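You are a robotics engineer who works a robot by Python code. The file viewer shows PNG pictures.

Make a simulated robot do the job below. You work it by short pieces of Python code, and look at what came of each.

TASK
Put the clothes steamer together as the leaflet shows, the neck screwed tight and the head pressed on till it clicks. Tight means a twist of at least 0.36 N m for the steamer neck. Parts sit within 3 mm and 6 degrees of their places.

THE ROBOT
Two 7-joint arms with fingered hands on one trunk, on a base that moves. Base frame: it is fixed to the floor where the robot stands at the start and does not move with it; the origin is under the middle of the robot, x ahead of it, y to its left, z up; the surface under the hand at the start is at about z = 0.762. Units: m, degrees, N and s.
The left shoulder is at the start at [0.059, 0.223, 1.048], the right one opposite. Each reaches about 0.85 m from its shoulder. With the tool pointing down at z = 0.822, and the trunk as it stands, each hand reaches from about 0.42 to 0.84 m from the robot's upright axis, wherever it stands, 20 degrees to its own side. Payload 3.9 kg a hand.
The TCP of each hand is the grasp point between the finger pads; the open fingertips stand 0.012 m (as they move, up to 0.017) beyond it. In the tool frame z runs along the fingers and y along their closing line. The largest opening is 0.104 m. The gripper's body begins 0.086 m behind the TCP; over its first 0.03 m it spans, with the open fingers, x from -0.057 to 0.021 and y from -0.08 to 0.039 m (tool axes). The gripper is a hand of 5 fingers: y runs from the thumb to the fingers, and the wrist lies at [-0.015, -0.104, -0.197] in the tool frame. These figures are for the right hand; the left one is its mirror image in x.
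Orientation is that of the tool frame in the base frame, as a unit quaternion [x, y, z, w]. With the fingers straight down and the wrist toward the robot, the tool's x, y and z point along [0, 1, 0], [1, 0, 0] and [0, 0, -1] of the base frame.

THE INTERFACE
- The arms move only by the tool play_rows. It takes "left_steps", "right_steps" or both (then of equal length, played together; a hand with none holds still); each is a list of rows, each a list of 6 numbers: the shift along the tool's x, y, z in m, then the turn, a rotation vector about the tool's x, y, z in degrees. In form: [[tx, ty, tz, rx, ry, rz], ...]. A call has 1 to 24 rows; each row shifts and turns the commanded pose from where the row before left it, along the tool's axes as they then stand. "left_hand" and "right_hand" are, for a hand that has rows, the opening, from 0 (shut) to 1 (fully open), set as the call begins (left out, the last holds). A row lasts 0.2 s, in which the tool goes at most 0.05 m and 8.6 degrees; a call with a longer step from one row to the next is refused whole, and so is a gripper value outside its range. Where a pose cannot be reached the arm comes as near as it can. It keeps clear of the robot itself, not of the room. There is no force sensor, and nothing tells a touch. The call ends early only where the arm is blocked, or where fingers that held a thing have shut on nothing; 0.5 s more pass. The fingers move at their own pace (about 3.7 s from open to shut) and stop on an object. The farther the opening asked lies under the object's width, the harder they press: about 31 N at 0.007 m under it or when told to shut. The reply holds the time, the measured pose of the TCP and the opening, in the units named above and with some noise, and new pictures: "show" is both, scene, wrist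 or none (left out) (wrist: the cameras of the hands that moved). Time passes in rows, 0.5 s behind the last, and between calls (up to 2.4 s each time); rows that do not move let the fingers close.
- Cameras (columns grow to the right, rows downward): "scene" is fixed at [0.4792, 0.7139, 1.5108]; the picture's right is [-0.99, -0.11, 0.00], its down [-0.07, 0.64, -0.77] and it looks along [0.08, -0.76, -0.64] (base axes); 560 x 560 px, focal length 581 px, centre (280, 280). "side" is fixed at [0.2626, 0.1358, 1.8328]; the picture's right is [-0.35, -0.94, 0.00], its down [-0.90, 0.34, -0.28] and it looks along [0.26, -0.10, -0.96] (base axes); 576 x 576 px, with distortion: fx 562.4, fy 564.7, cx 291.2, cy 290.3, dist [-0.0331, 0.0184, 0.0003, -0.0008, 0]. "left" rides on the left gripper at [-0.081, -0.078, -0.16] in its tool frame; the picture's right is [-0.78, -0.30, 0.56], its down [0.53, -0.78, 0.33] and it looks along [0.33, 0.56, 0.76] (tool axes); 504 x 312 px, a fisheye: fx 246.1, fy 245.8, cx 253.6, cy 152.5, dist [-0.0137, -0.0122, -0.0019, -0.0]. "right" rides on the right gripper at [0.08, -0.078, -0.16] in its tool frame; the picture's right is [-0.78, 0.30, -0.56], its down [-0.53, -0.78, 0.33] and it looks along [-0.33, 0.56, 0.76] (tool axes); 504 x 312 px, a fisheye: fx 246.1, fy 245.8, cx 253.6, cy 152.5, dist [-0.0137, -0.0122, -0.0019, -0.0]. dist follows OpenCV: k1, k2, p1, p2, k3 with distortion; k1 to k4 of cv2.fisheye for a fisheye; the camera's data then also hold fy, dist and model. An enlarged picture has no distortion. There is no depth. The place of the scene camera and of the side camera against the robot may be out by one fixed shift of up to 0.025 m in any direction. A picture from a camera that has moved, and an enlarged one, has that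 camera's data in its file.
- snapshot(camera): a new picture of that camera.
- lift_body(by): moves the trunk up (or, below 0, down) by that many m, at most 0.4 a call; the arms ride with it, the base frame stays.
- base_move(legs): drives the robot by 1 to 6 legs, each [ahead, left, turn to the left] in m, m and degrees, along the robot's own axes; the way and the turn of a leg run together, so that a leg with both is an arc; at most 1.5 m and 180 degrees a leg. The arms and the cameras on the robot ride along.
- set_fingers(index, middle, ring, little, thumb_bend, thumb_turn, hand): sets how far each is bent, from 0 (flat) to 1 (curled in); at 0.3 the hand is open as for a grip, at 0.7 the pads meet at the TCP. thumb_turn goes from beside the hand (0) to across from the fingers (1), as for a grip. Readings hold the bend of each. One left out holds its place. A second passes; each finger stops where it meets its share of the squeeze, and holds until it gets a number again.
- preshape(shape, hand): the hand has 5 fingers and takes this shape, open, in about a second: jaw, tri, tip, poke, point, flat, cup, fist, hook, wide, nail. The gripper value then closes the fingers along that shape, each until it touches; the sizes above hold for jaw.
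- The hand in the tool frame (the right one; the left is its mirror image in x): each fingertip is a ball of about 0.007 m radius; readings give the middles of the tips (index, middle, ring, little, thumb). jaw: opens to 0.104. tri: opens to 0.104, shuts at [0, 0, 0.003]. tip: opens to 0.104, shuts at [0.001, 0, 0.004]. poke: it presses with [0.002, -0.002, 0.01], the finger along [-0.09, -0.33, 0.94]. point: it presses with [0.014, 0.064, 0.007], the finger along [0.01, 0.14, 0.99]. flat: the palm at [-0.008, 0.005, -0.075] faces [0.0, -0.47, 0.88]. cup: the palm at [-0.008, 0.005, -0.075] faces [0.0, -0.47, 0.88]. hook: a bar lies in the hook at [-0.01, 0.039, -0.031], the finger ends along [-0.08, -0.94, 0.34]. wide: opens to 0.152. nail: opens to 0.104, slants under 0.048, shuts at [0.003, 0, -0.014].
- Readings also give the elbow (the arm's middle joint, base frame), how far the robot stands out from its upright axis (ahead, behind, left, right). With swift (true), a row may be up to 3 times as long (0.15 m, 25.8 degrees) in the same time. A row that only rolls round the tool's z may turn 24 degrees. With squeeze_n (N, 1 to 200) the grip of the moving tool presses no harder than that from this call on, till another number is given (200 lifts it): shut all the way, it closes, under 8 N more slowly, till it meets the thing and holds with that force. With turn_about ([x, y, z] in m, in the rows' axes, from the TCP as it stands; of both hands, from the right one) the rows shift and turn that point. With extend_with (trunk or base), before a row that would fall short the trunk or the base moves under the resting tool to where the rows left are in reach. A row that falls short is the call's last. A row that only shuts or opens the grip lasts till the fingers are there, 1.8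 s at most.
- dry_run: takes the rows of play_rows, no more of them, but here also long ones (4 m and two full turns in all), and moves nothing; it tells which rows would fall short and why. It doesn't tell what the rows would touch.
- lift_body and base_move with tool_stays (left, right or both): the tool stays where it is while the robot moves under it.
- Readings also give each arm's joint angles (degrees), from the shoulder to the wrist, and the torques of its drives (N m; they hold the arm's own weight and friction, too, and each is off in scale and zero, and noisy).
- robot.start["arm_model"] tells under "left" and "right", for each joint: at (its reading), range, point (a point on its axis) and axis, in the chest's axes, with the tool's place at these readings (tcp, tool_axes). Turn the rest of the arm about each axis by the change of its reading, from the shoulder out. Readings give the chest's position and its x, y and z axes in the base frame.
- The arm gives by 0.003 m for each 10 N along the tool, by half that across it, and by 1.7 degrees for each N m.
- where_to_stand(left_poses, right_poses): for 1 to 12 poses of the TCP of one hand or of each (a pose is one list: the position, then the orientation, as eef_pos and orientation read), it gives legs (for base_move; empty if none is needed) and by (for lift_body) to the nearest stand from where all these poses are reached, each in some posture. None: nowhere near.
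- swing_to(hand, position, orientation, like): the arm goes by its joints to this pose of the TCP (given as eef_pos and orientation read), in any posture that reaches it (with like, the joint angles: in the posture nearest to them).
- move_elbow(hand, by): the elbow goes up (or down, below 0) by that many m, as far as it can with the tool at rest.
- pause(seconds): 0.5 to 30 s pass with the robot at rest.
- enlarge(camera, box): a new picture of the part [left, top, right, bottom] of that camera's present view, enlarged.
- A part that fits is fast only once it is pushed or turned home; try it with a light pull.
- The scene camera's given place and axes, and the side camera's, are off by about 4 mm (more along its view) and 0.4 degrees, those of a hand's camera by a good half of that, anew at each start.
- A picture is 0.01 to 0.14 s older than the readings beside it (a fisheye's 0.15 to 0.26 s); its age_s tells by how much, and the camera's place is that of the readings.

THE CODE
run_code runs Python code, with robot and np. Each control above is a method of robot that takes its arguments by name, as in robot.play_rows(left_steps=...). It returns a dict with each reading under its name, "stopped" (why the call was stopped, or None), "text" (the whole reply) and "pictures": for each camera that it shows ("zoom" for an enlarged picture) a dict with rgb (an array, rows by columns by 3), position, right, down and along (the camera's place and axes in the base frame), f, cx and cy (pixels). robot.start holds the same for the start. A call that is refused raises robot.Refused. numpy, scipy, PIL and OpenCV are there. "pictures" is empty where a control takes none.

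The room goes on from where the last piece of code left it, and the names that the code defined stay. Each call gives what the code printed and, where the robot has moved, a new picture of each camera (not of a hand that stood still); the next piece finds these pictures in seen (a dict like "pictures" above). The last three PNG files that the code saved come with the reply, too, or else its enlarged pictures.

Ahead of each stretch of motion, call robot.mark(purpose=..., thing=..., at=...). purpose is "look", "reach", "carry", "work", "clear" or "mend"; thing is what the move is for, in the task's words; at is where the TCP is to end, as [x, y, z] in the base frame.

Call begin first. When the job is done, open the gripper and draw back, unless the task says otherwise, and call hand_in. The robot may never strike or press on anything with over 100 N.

Request:
begin()

```text
The code runs in /workdir/runs/start0.
time_s: 0.0
left_eef_pos: [0.5079, 0.1337, 1.0212]
left_orientation: [0.707, 0.707, -0.001, -0.001]
left_finger_gap: 0.1036
left_shape: jaw
left_bend: [0.3, 0.3, 0.3, 0.3, 0.3, 0.97]
left_fingertips: [[-0.0061, 0.0583, 0.0031], [0.011, 0.0593, 0.0042], [0.0276, 0.0601, -0.0003], [0.0435, 0.0569, -0.019], [-0.0003, -0.059, 0.0021]]
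left_joint angles: [93.2, 30.8, -47.3, 111.1, 58.6, -115.3, 58.8]
left_joint torques: [16.26, 0.68, 5.15, 0.91, -0.75, 0.57, -0.15]
left_elbow: [0.3465, 0.3791, 1.0299]
right_eef_pos: [0.5369, -0.2479, 1.1124]
right_orientation: [0.707, 0.707, -0.001, -0.001]
right_finger_gap: 0.1036
right_shape: jaw
right_bend: [0.3, 0.3, 0.3, 0.3, 0.3, 0.97]
right_fingertips: [[0.0066, 0.0583, 0.0027], [-0.0109, 0.0598, 0.0043], [-0.0284, 0.0591, -0.0005], [-0.0433, 0.0575, -0.0196], [-0.0003, -0.059, 0.0023]]
right_joint angles: [108.5, 43.4, -50.8, 94.6, -109.8, 109.3, -139.2]
right_joint torques: [15.15, -0.37, 5.51, -0.32, -0.46, -0.3, -0.08]
right_elbow: [0.3039, -0.4398, 1.0971]
trunk travel left (down, up): [-0.173, 0.219]
robot x, y, heading: [-0.0004, 0.0017, -0.2]
stands out: [0.613, 0.424, 0.454, 0.518]
chest position: [0.0221, -0.0009, 1.054]
chest axes: [[0.985, 0.0001, -0.1725], [0.0, 1.0, 0.0005], [0.1725, -0.0005, 0.985]]
at 0 s; pictures: scene, right, left, side
```

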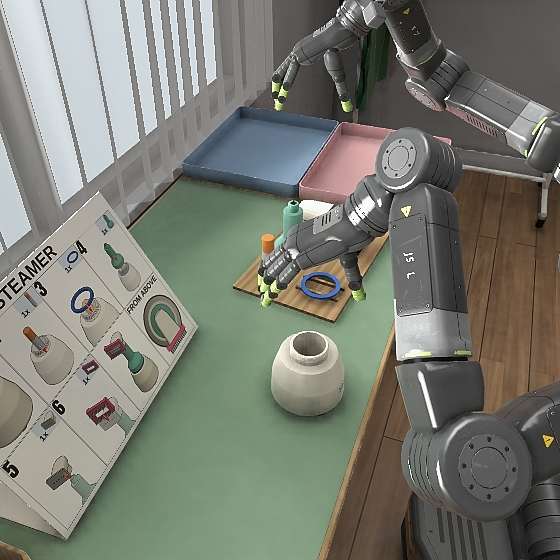

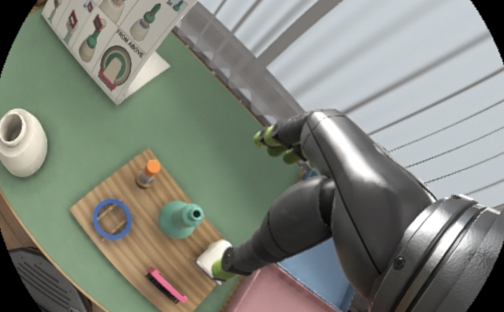

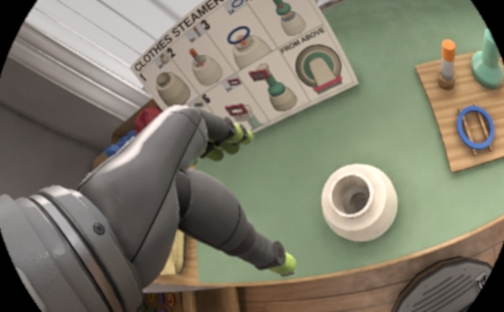

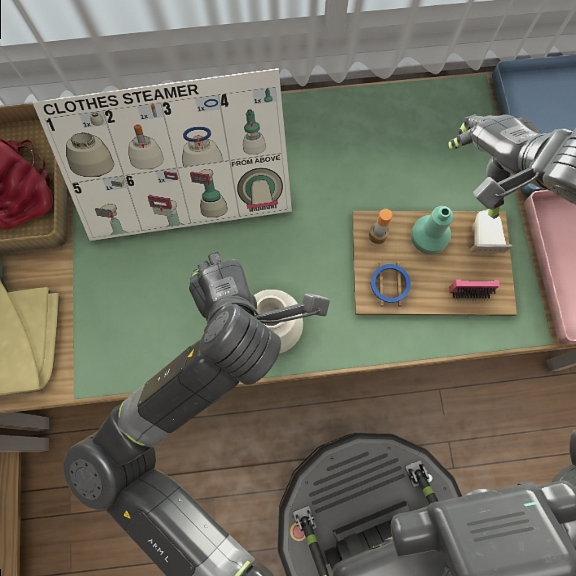

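```python
from PIL import Image
import cv2, json
def save(p,name,scale=1):
    im=Image.fromarray(np.asarray(p['rgb']).astype(np.uint8))
    if scale!=1: im=im.resize((int(im.width*scale),int(im.height*scale)),Image.LANCZOS)
    im.save(name)
def zoom(cam,box,name=None,scale=1):
    r=robot.enlarge(camera=cam,box=list(box))
    p=r['pictures']['zoom']
    if name: save(p,name,scale)
    return p
z1=zoom('side',[30,50,300,260],'z1.png',1.5)
print(z1['rgb'].shape,{k:v for k,v in z1.items() if k!='rgb'})
z2=zoom('side',[340,170,530,330],'z2.png',1.5)
z3=zoom('scene',[0,180,210,540],'z3.png',1.5)
print(robot.start.keys())
print(robot.start['arm_model'])
print({k:v for k,v in robot.start['pictures']['left'].items() if k!='rgb'})
```

```text
(576, 576, 3) {'position': array([0.2626, 0.1358, 1.8328]), 'right': array([-0.3543, -0.9351,  0.    ]), 'down': array([-0.8986,  0.3404, -0.2769]), 'along': array([ 0.259 , -0.0981, -0.9609]), 'f': 1188.7, 'cx': 557.1, 'cy': 575.3, 'age_s': 0.09}
dict_keys(['stopped', 'text', 'time_s', 'left_eef_pos', 'left_orientation', 'left_finger_gap', 'left_shape', 'left_bend', 'left_fingertips', 'left_joint angles', 'left_joint torques', 'left_elbow', 'right_eef_pos', 'right_orientation', 'right_finger_gap', 'right_shape', 'right_bend', 'right_fingertips', 'right_joint angles', 'right_joint torques', 'right_elbow', 'trunk travel left (down, up)', 'robot x, y, heading', 'stands out', 'chest position', 'chest axes', 'pictures', 'arm_model'])
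{'left': {'at': [93.19, 30.81, -47.32, 111.08, 58.6, -115.35, 58.84], 'range': [[-66.0, 170.0], [-23.0, 147.0], [-147.0, 147.0], [2.0, 144.0], [-164.0, 164.0], [-115.0, 115.0], [-172.0, 172.0]], 'point': [[0.0374, 0.1541, 0.0002], [0.0374, 0.2236, 0.0002], [0.1217, 0.2739, 0.0051], [0.3251, 0.3787, 0.0304], [0.3441, 0.3089, 0.0977], [0.3452, 0.15, 0.2282], [0.3855, 0.1499, 0.1907]], 'axis': [[-0.0001, -1.0, 0.0005], [-0.0579, 0.0005, 0.9983], [-0.8575, -0.5122, -0.0495], [0.3892, -0.5826, -0.7136], [-0.0057, 0.7731, -0.6343], [-0.5835, -0.5177, -0.6257], [-0.7314, 0.0003, 0.6819]], 'slides': [False, False, False, False, False, False, False], 'tcp': [0.4824, 0.1349, 0.0521], 'tool_axes': [[0.0, 1.0, -0.0005], [0.9848, 0.0001, 0.1738], [0.1738, -0.0004, -0.9848]]}, 'right': {'at': [108.55, 43.36, -50.82, 94.59, -109.78, 109.28, -139.2], 'range': [[-66.0, 170.0], [-23.0, 147.0], [-147.0, 147.0], [2.0, 144.0], [-164.0, 164.0], [-115.0, 115.0], [-172.0, 172.0]], 'point': [[0.0374, -0.153, 0.0004], [0.0374, -0.2225, 0.0004], [0.1051, -0.29, 0.0233], [0.269, -0.4362, 0.0922], [0.307, -0.3892, 0.1704], [0.3576, -0.2624, 0.3241], [0.3978, -0.2624, 0.2866]], 'axis': [[-0.0001, -1.0, 0.0005], [0.3203, -0.0005, -0.9473], [0.6886, -0.6866, 0.2332], [-0.6593, -0.4589, 0.5956], [0.2458, 0.6171, 0.7475], [-0.4456, 0.7568, -0.4782], [0.7314, -0.0003, -0.682]], 'slides': [False, False, False, False, False, False, False], 'tcp': [0.4947, -0.2474, 0.148], 'tool_axes': [[0.0, 1.0, -0.0005], [0.9848, 0.0001, 0.1737], [0.1737, -0.0005, -0.9848]]}}
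{'position': array([0.4302, 0.0536, 1.1807]), 'right': array([-0.2978, -0.7753, -0.557 ]), 'down': array([-0.7774,  0.5356, -0.33  ]), 'along': array([ 0.5541,  0.3347, -0.7622]), 'f': 246.1, 'cx': 253.6, 'cy': 152.5, 'fy': 245.8, 'dist': array([-0.0137, -0.0122, -0.0019, -0.    ]), 'model': 'fisheye', 'age_s': 0.219}
at 0 s; pictures: z1.png, z2.png, z3.png
```

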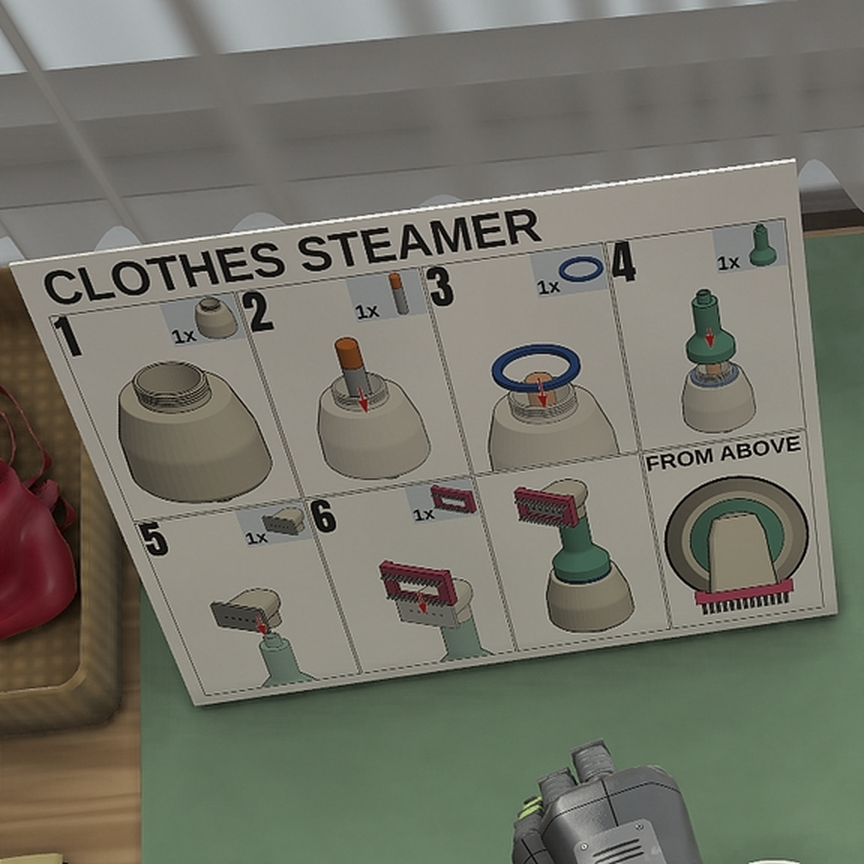

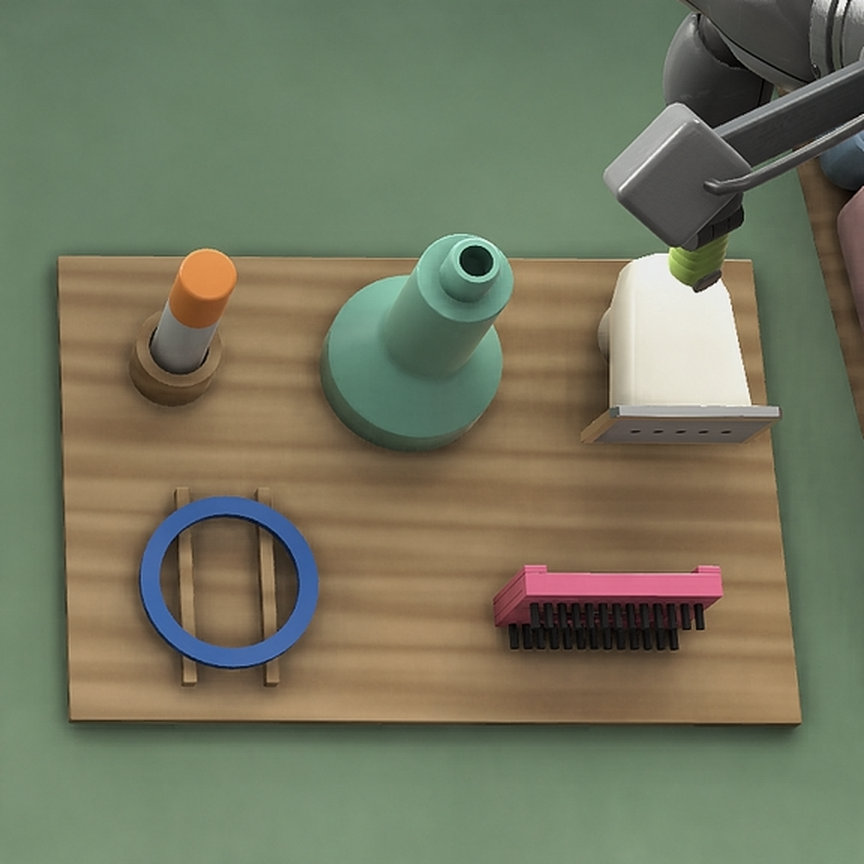

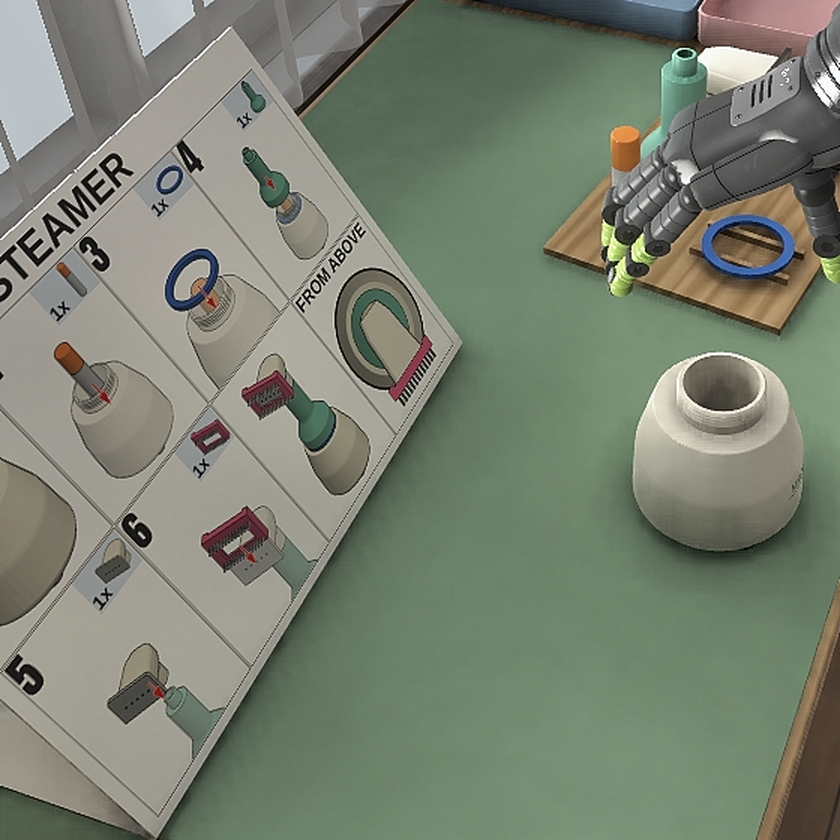

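```python
a=zoom('side',[45,100,141,196],'z1.png',1.6)
b=zoom('side',[120,90,230,200],'z2.png',1.6)
c=zoom('side',[200,80,296,176],'z3.png',1.6)
```

```text
at 0 s; pictures: z1.png, z2.png, z3.png
```

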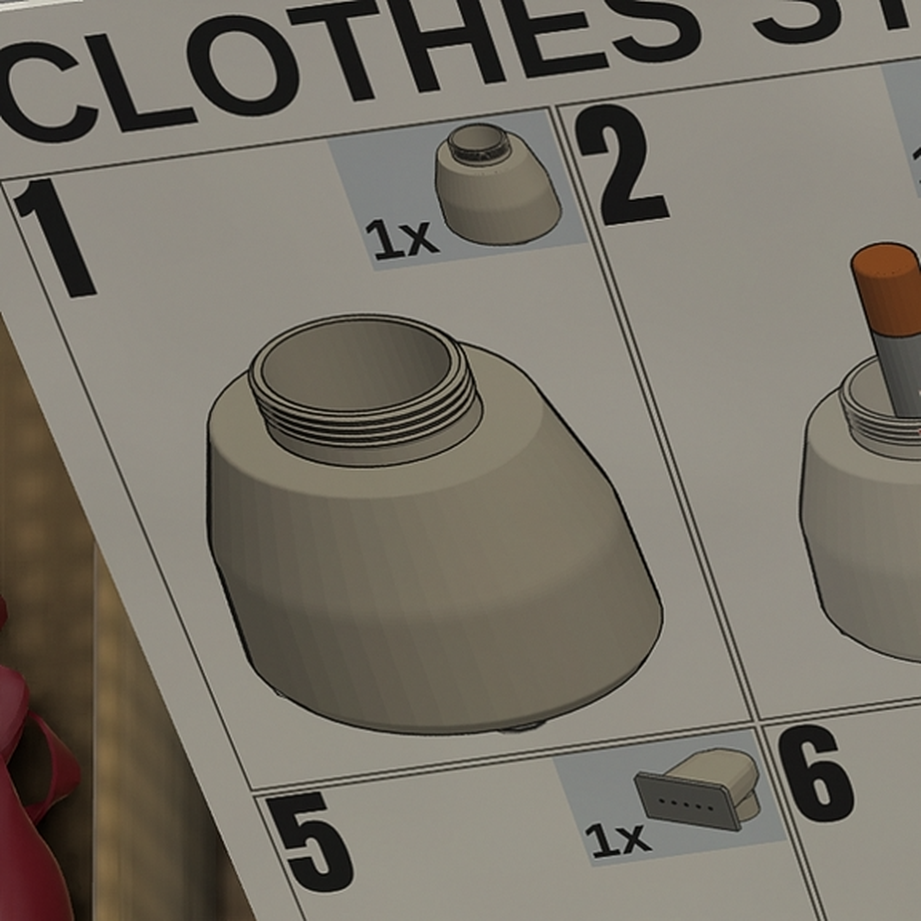

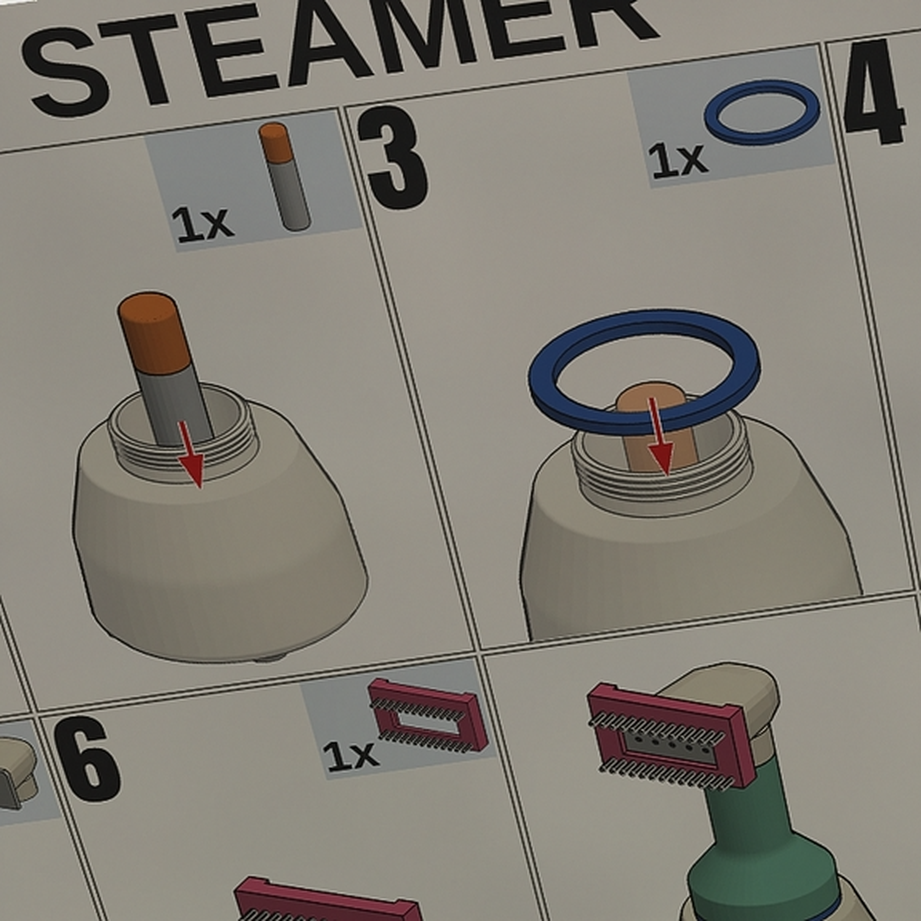

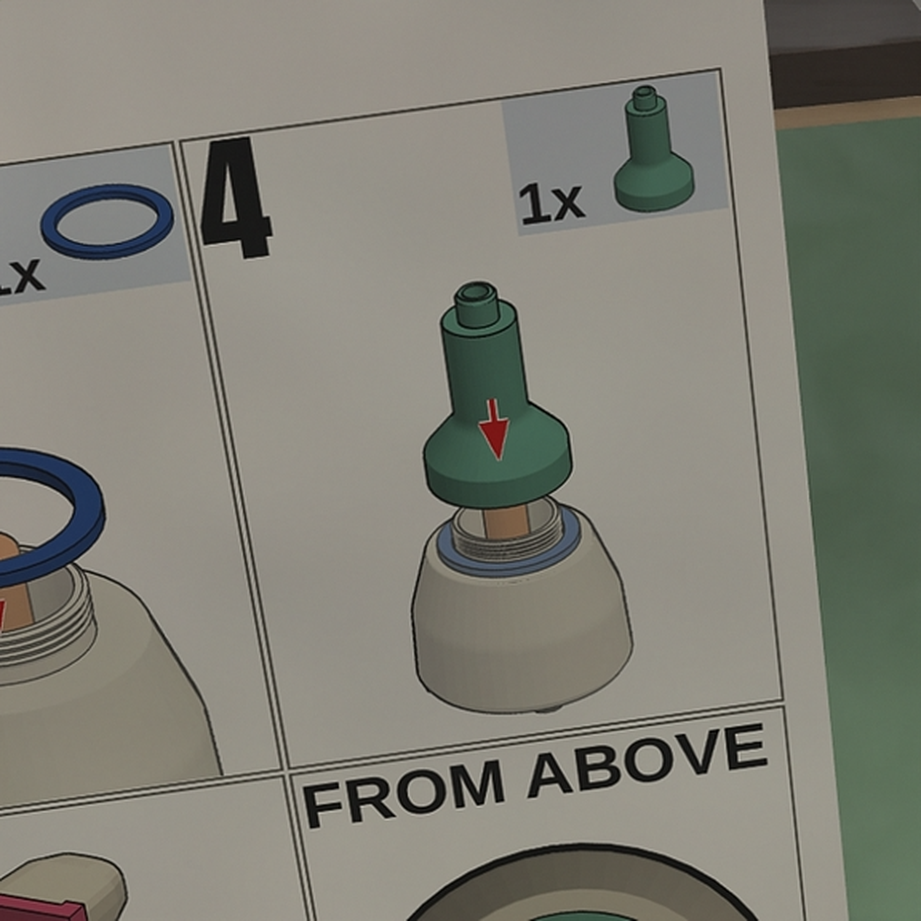

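```python
a=zoom('side',[65,160,155,250],'z1.png',1.6)
b=zoom('side',[135,150,231,246],'z2.png',1.6)
c=zoom('side',[200,135,296,231],'z3.png',1.6)
```

```text
at 0 s; pictures: z1.png, z2.png, z3.png
```

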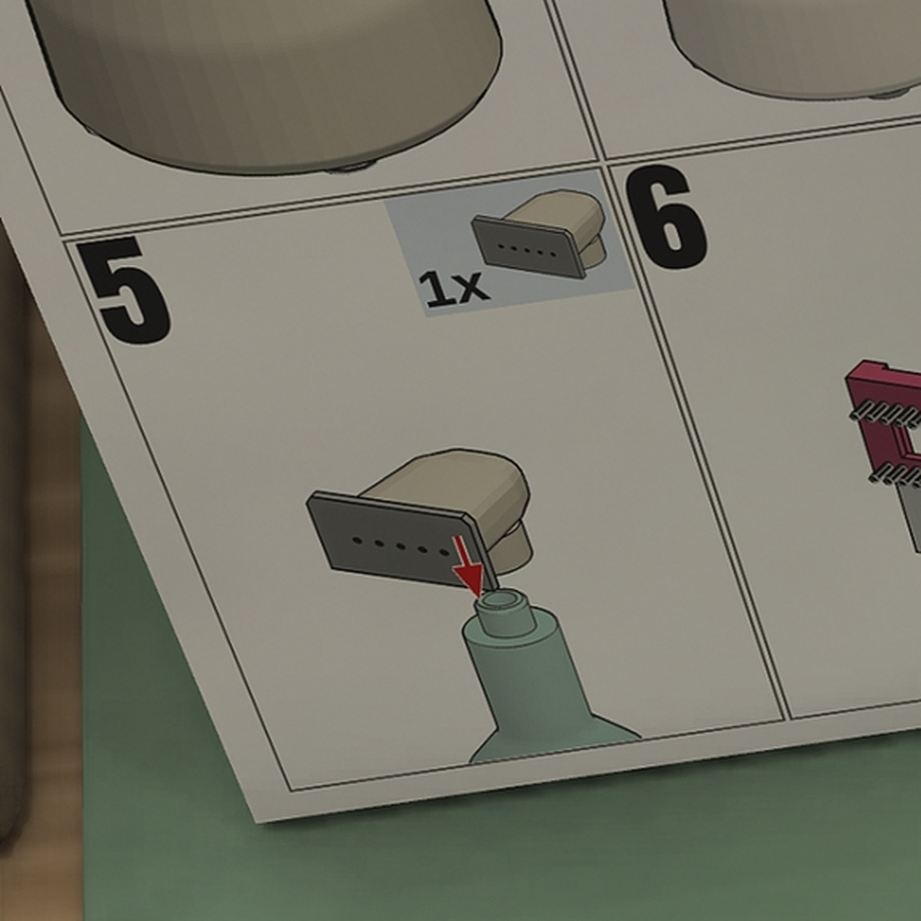

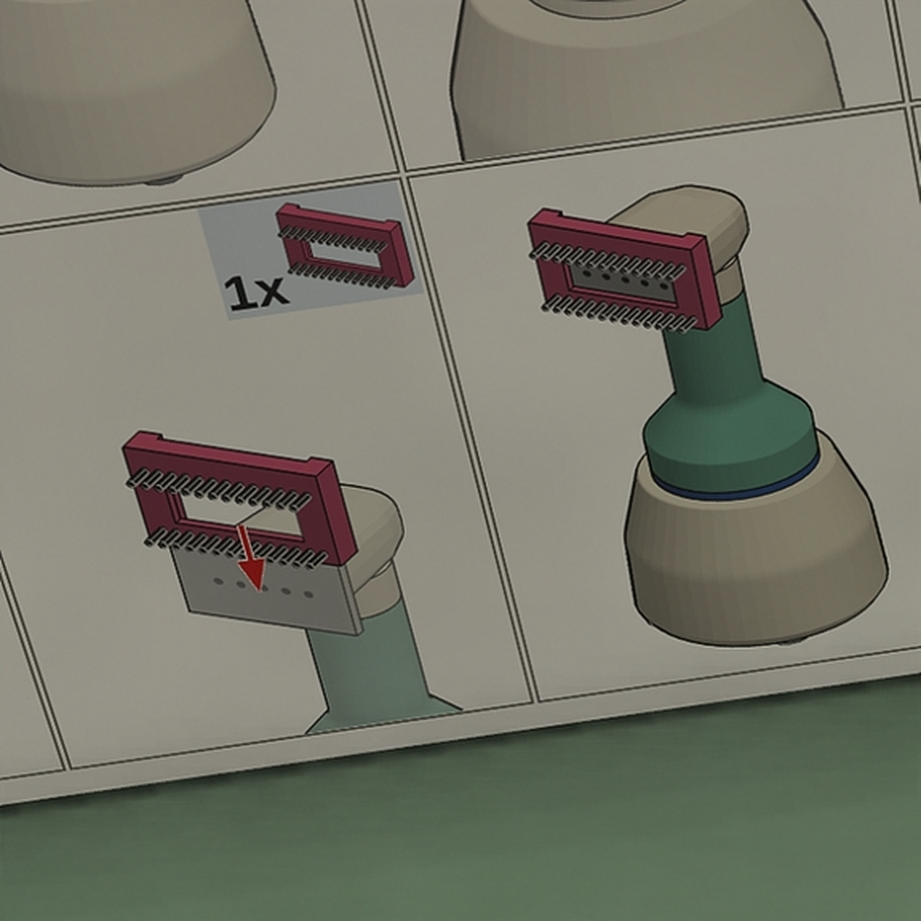

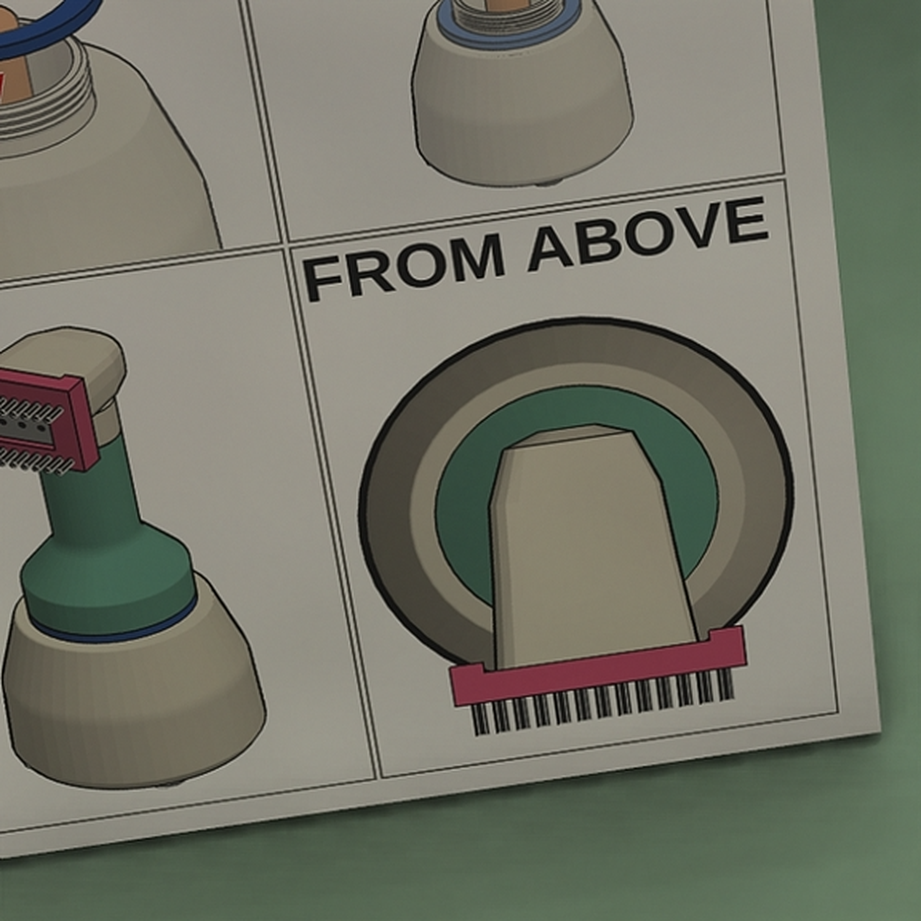

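```python
Z={}
Z['sc_tank']=zoom('scene',[258,322,358,422],'z1.png',1.6)
Z['l_tank']=zoom('left',[310,153,410,253],'z2.png',2)
Z['r_board']=zoom('right',[60,130,240,310],'z3.png',2)
for k in Z: print(k,Z[k]['rgb'].shape,{a:v for a,v in Z[k].items() if a!='rgb'})
```

```text
sc_tank (560, 560, 3) {'position': array([0.4792, 0.7139, 1.5108]), 'right': array([-0.9938, -0.111 ,  0.    ]), 'down': array([-0.0715,  0.6399, -0.7651]), 'along': array([ 0.0849, -0.7604, -0.6439]), 'f': 3251.8, 'cx': 123.2, 'cy': -235.2, 'age_s': 0.082}
l_tank (504, 504, 3) {'position': array([0.4302, 0.0536, 1.1807]), 'right': array([-0.2978, -0.7753, -0.557 ]), 'down': array([-0.7774,  0.5356, -0.33  ]), 'along': array([ 0.5541,  0.3347, -0.7622]), 'f': 877.4, 'cx': -205.1, 'cy': 22.8, 'age_s': 0.219}
r_board (504, 504, 3) {'position': array([ 0.4604, -0.1672,  1.2717]), 'right': array([ 0.2973, -0.7759,  0.5564]), 'down': array([-0.7772, -0.5352, -0.3311]), 'along': array([ 0.5547, -0.334 , -0.7621]), 'f': 390.2, 'cx': 525.4, 'cy': 61.1, 'age_s': 0.226}
at 0 s; pictures: z1.png, z2.png, z3.png
```

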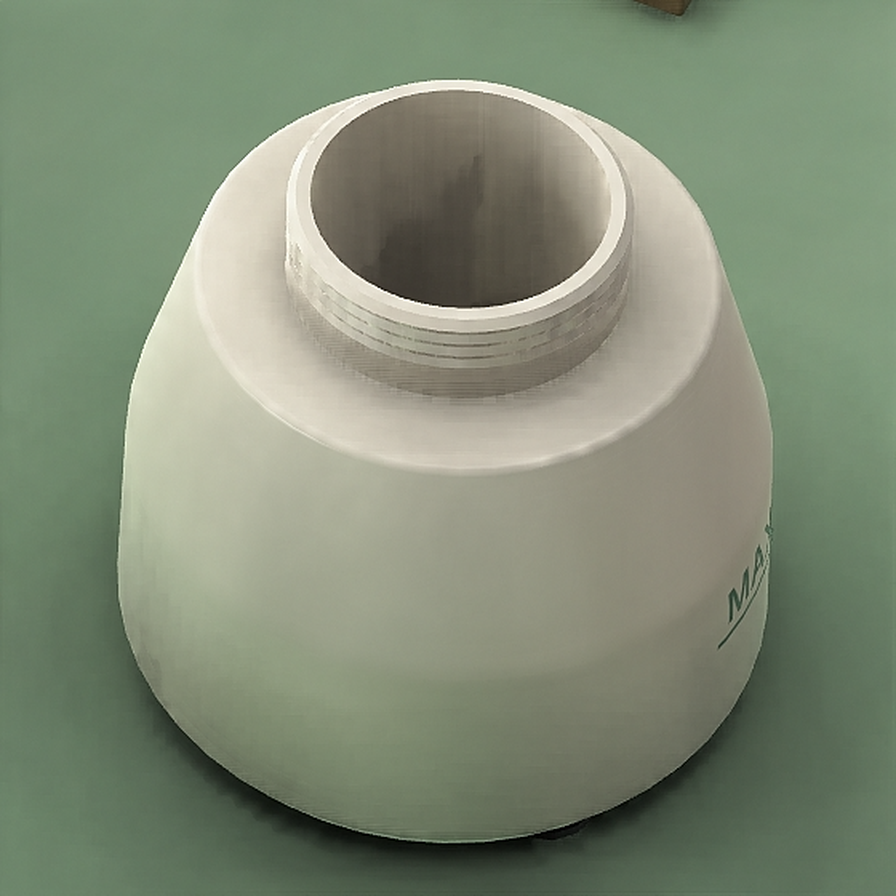

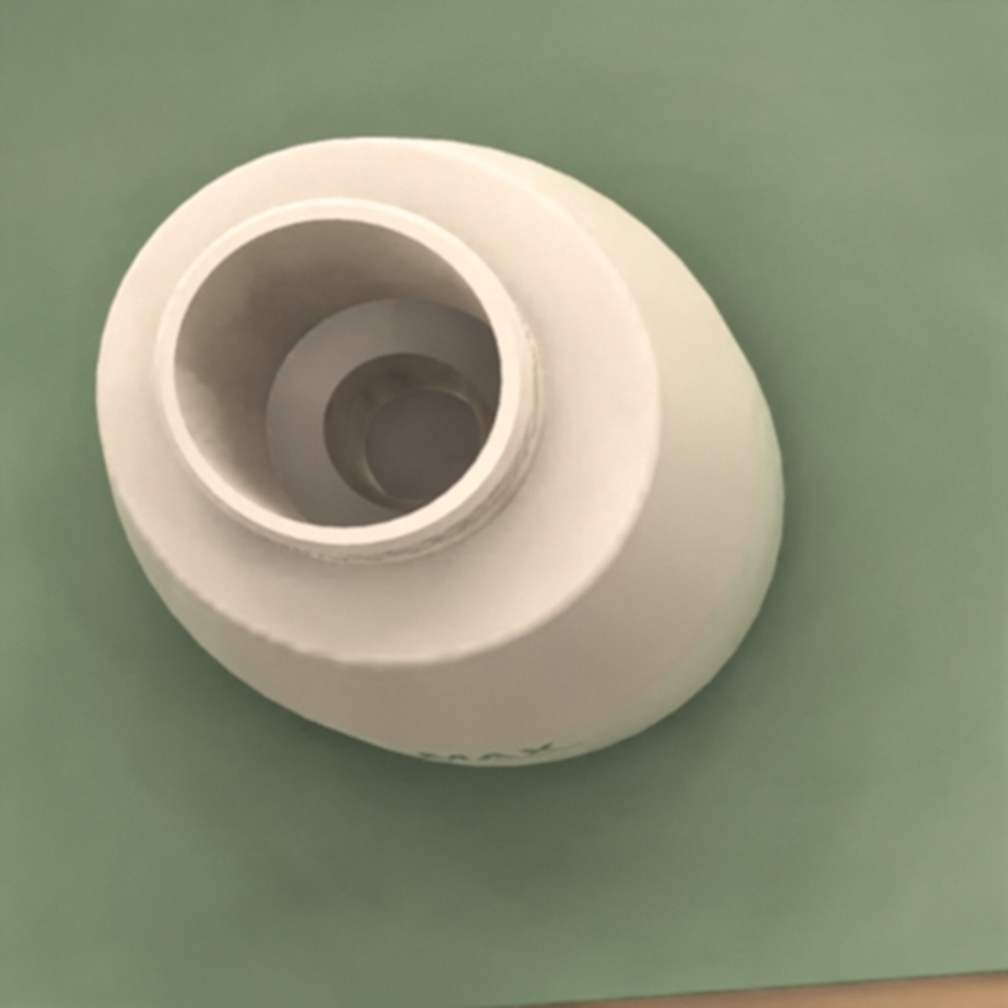

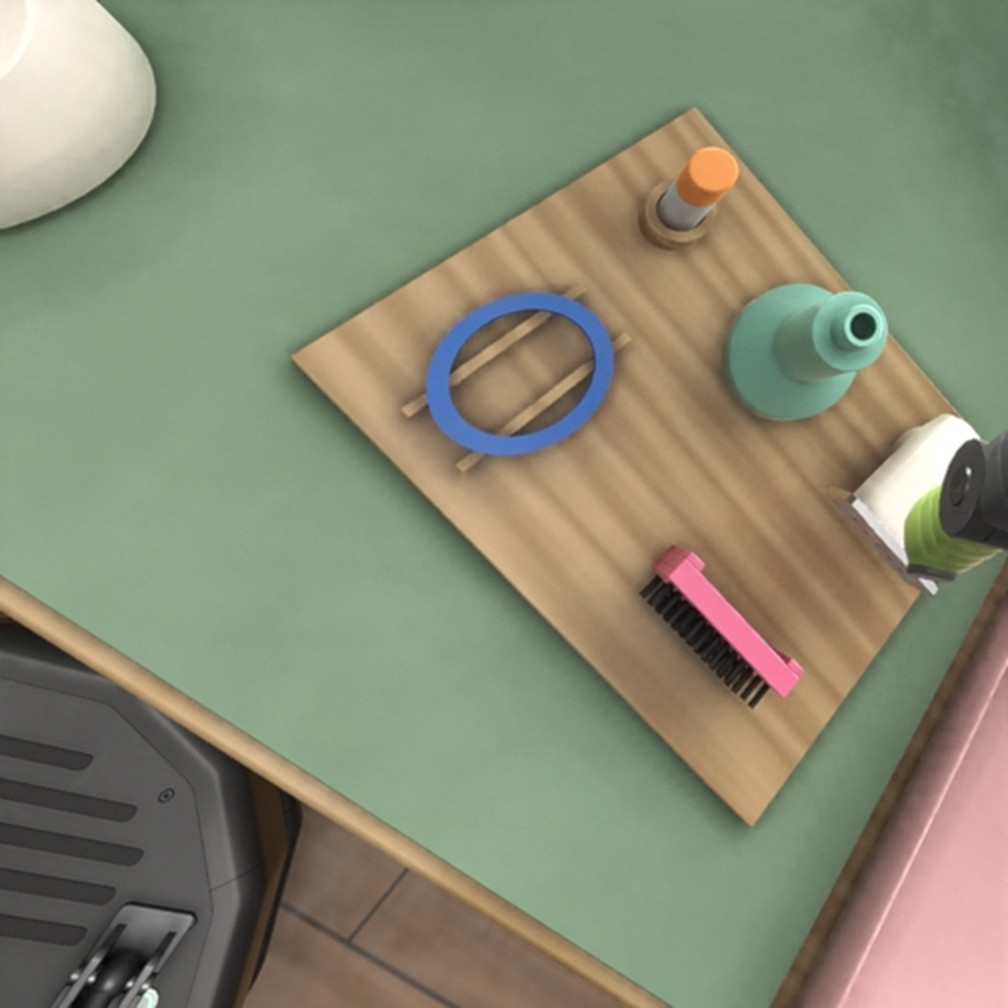

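```python
Z['l_board']=zoom('left',[384,40,504,180],'z1.png',2)
Z['sc_board']=zoom('scene',[225,190,365,330],'z2.png',1.8)
Z['r_tank']=zoom('right',[0,95,90,185],'z3.png',2)
Z['sd_board']=z2
Z['sd_leaf']=z1
Z['sc_leaf']=z3
for k in Z: print(k,Z[k]['rgb'].shape,{a:v for a,v in Z[k].items() if a in('f','cx','cy','position')})
```

```text
sc_tank (560, 560, 3) {'position': array([0.4792, 0.7139, 1.5108]), 'f': 3251.8, 'cx': 123.2, 'cy': -235.2}
l_tank (504, 504, 3) {'position': array([0.4302, 0.0536, 1.1807]), 'f': 877.4, 'cx': -205.1, 'cy': 22.8}
r_board (504, 504, 3) {'position': array([ 0.4604, -0.1672,  1.2717]), 'f': 390.2, 'cx': 525.4, 'cy': 61.1}
l_board (504, 504, 3) {'position': array([0.4302, 0.0536, 1.1807]), 'f': 215.4, 'cx': 41.8, 'cy': 461.8}
sc_board (560, 560, 3) {'position': array([0.4792, 0.7139, 1.5108]), 'f': 2322.7, 'cx': 220.0, 'cy': 360.0}
r_tank (504, 504, 3) {'position': array([ 0.4604, -0.1672,  1.2717]), 'f': 453.2, 'cx': 863.8, 'cy': 296.3}
sd_board (576, 576, 3) {'position': array([0.2626, 0.1358, 1.8328]), 'f': 1687.9, 'cx': -146.6, 'cy': 409.4}
sd_leaf (576, 576, 3) {'position': array([0.2626, 0.1358, 1.8328]), 'f': 1188.7, 'cx': 557.1, 'cy': 575.3}
sc_leaf (560, 560, 3) {'position': array([0.4792, 0.7139, 1.5108]), 'f': 903.3, 'cx': 435.6, 'cy': 155.6}
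at 0 s; pictures: z1.png, z2.png, z3.png
```

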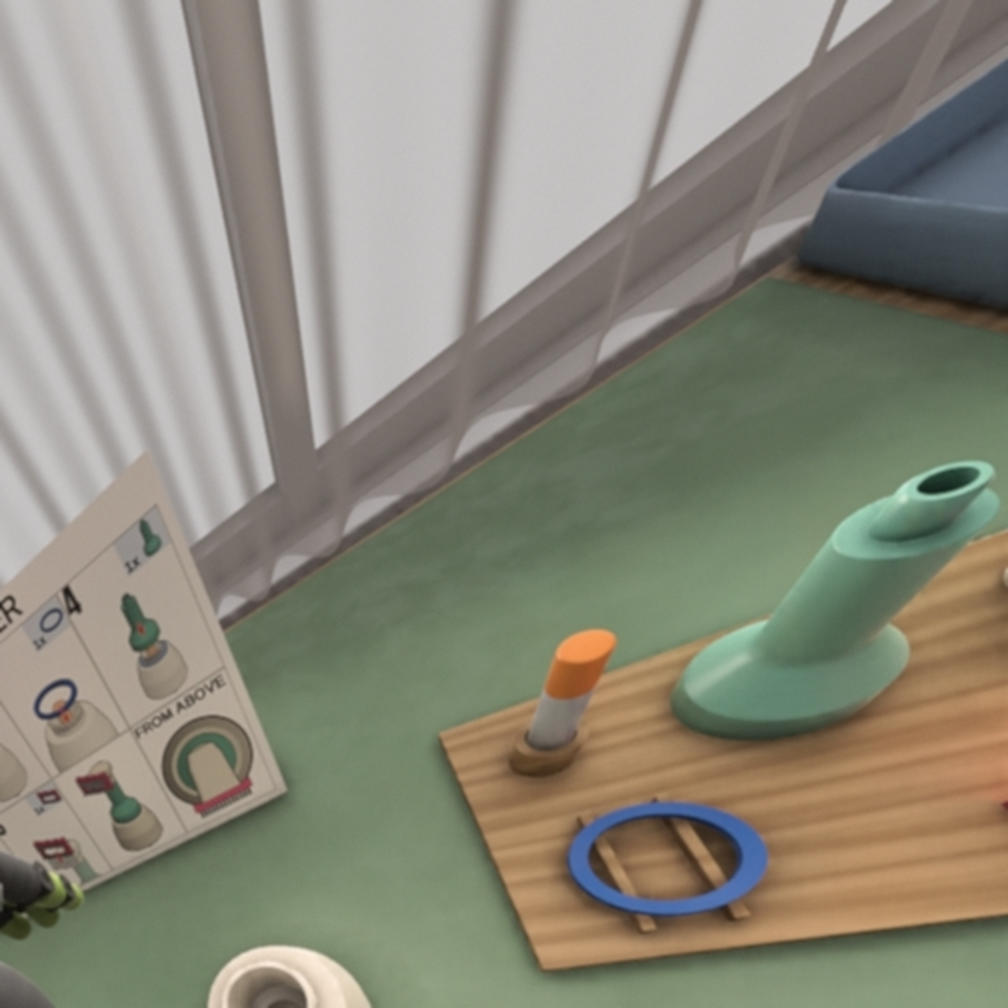

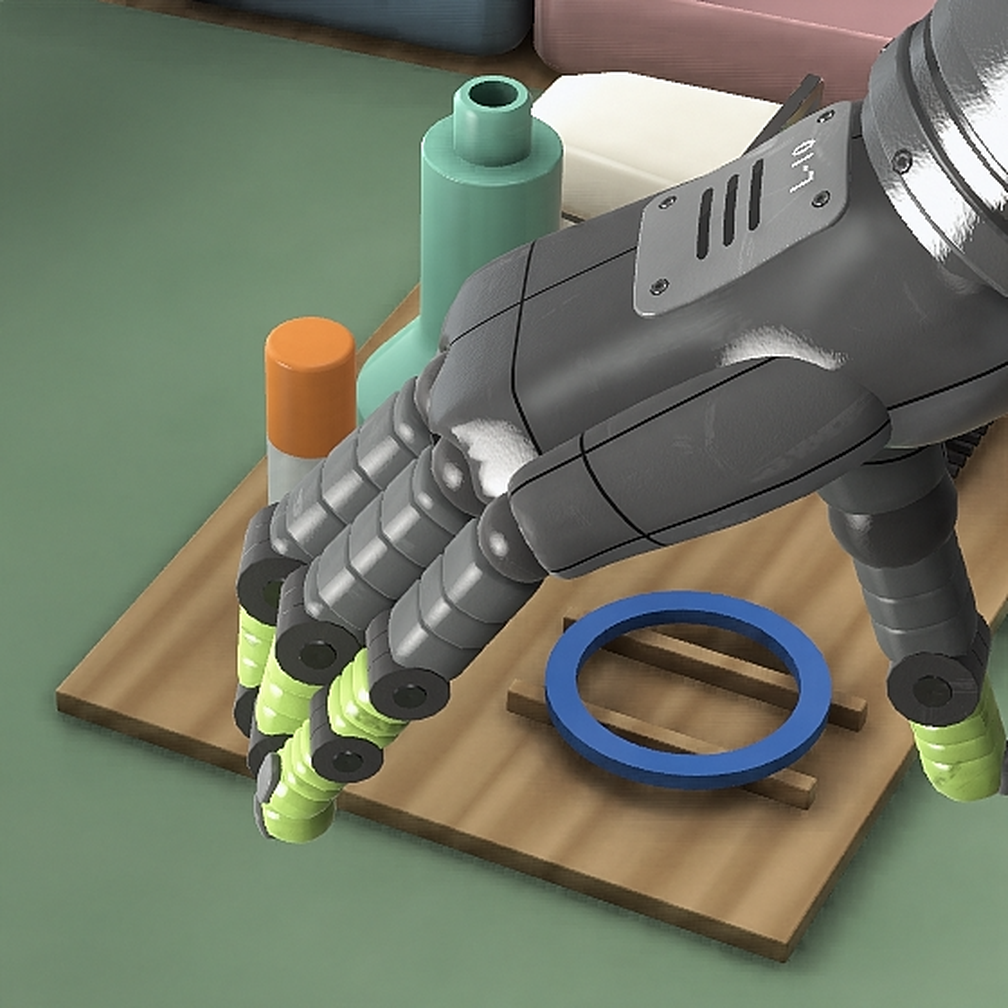

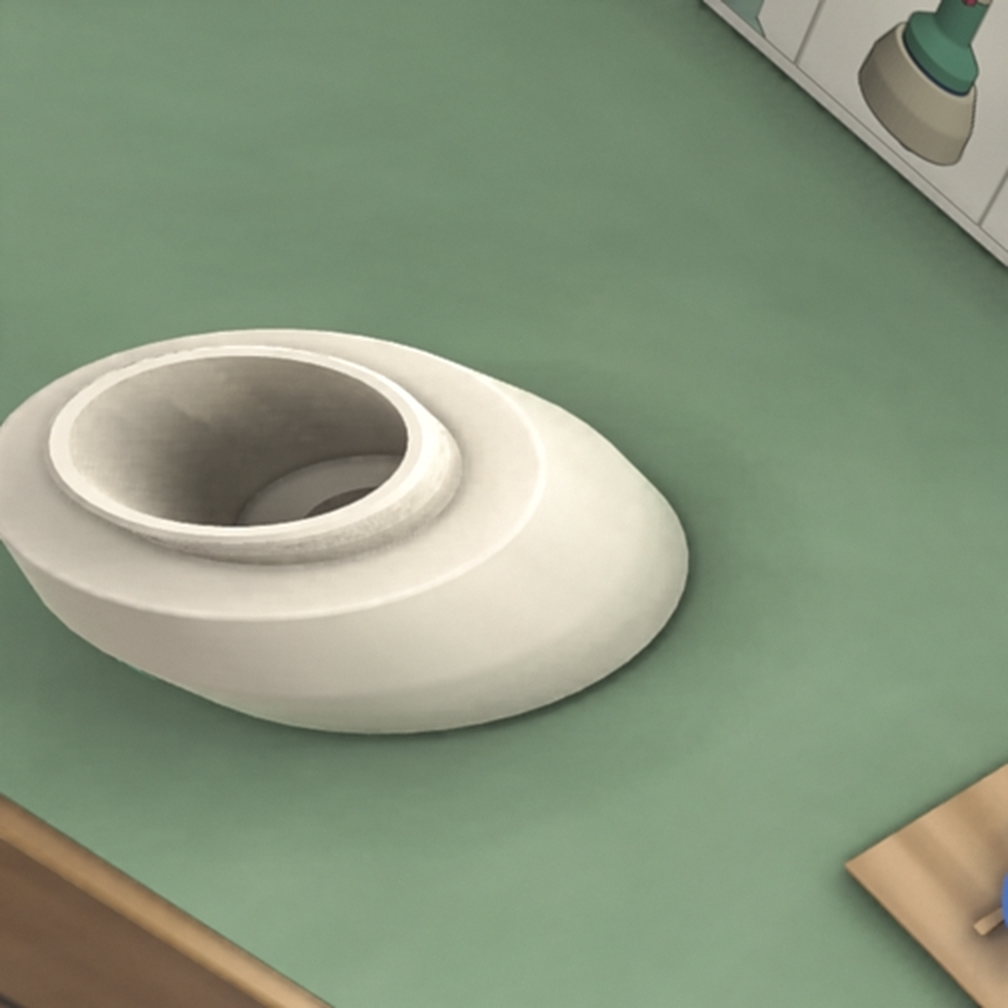

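```python
Z['r_leaf']=zoom('right',[40,0,170,110],'z1.png',2)
Z['l_leaf']=zoom('left',[200,0,360,140],'z2.png',2)
Z['sd_hand']=zoom('side',[430,100,540,230],'z3.png',1.6)
```

```text
at 0 s; pictures: z1.png, z2.png, z3.png
```

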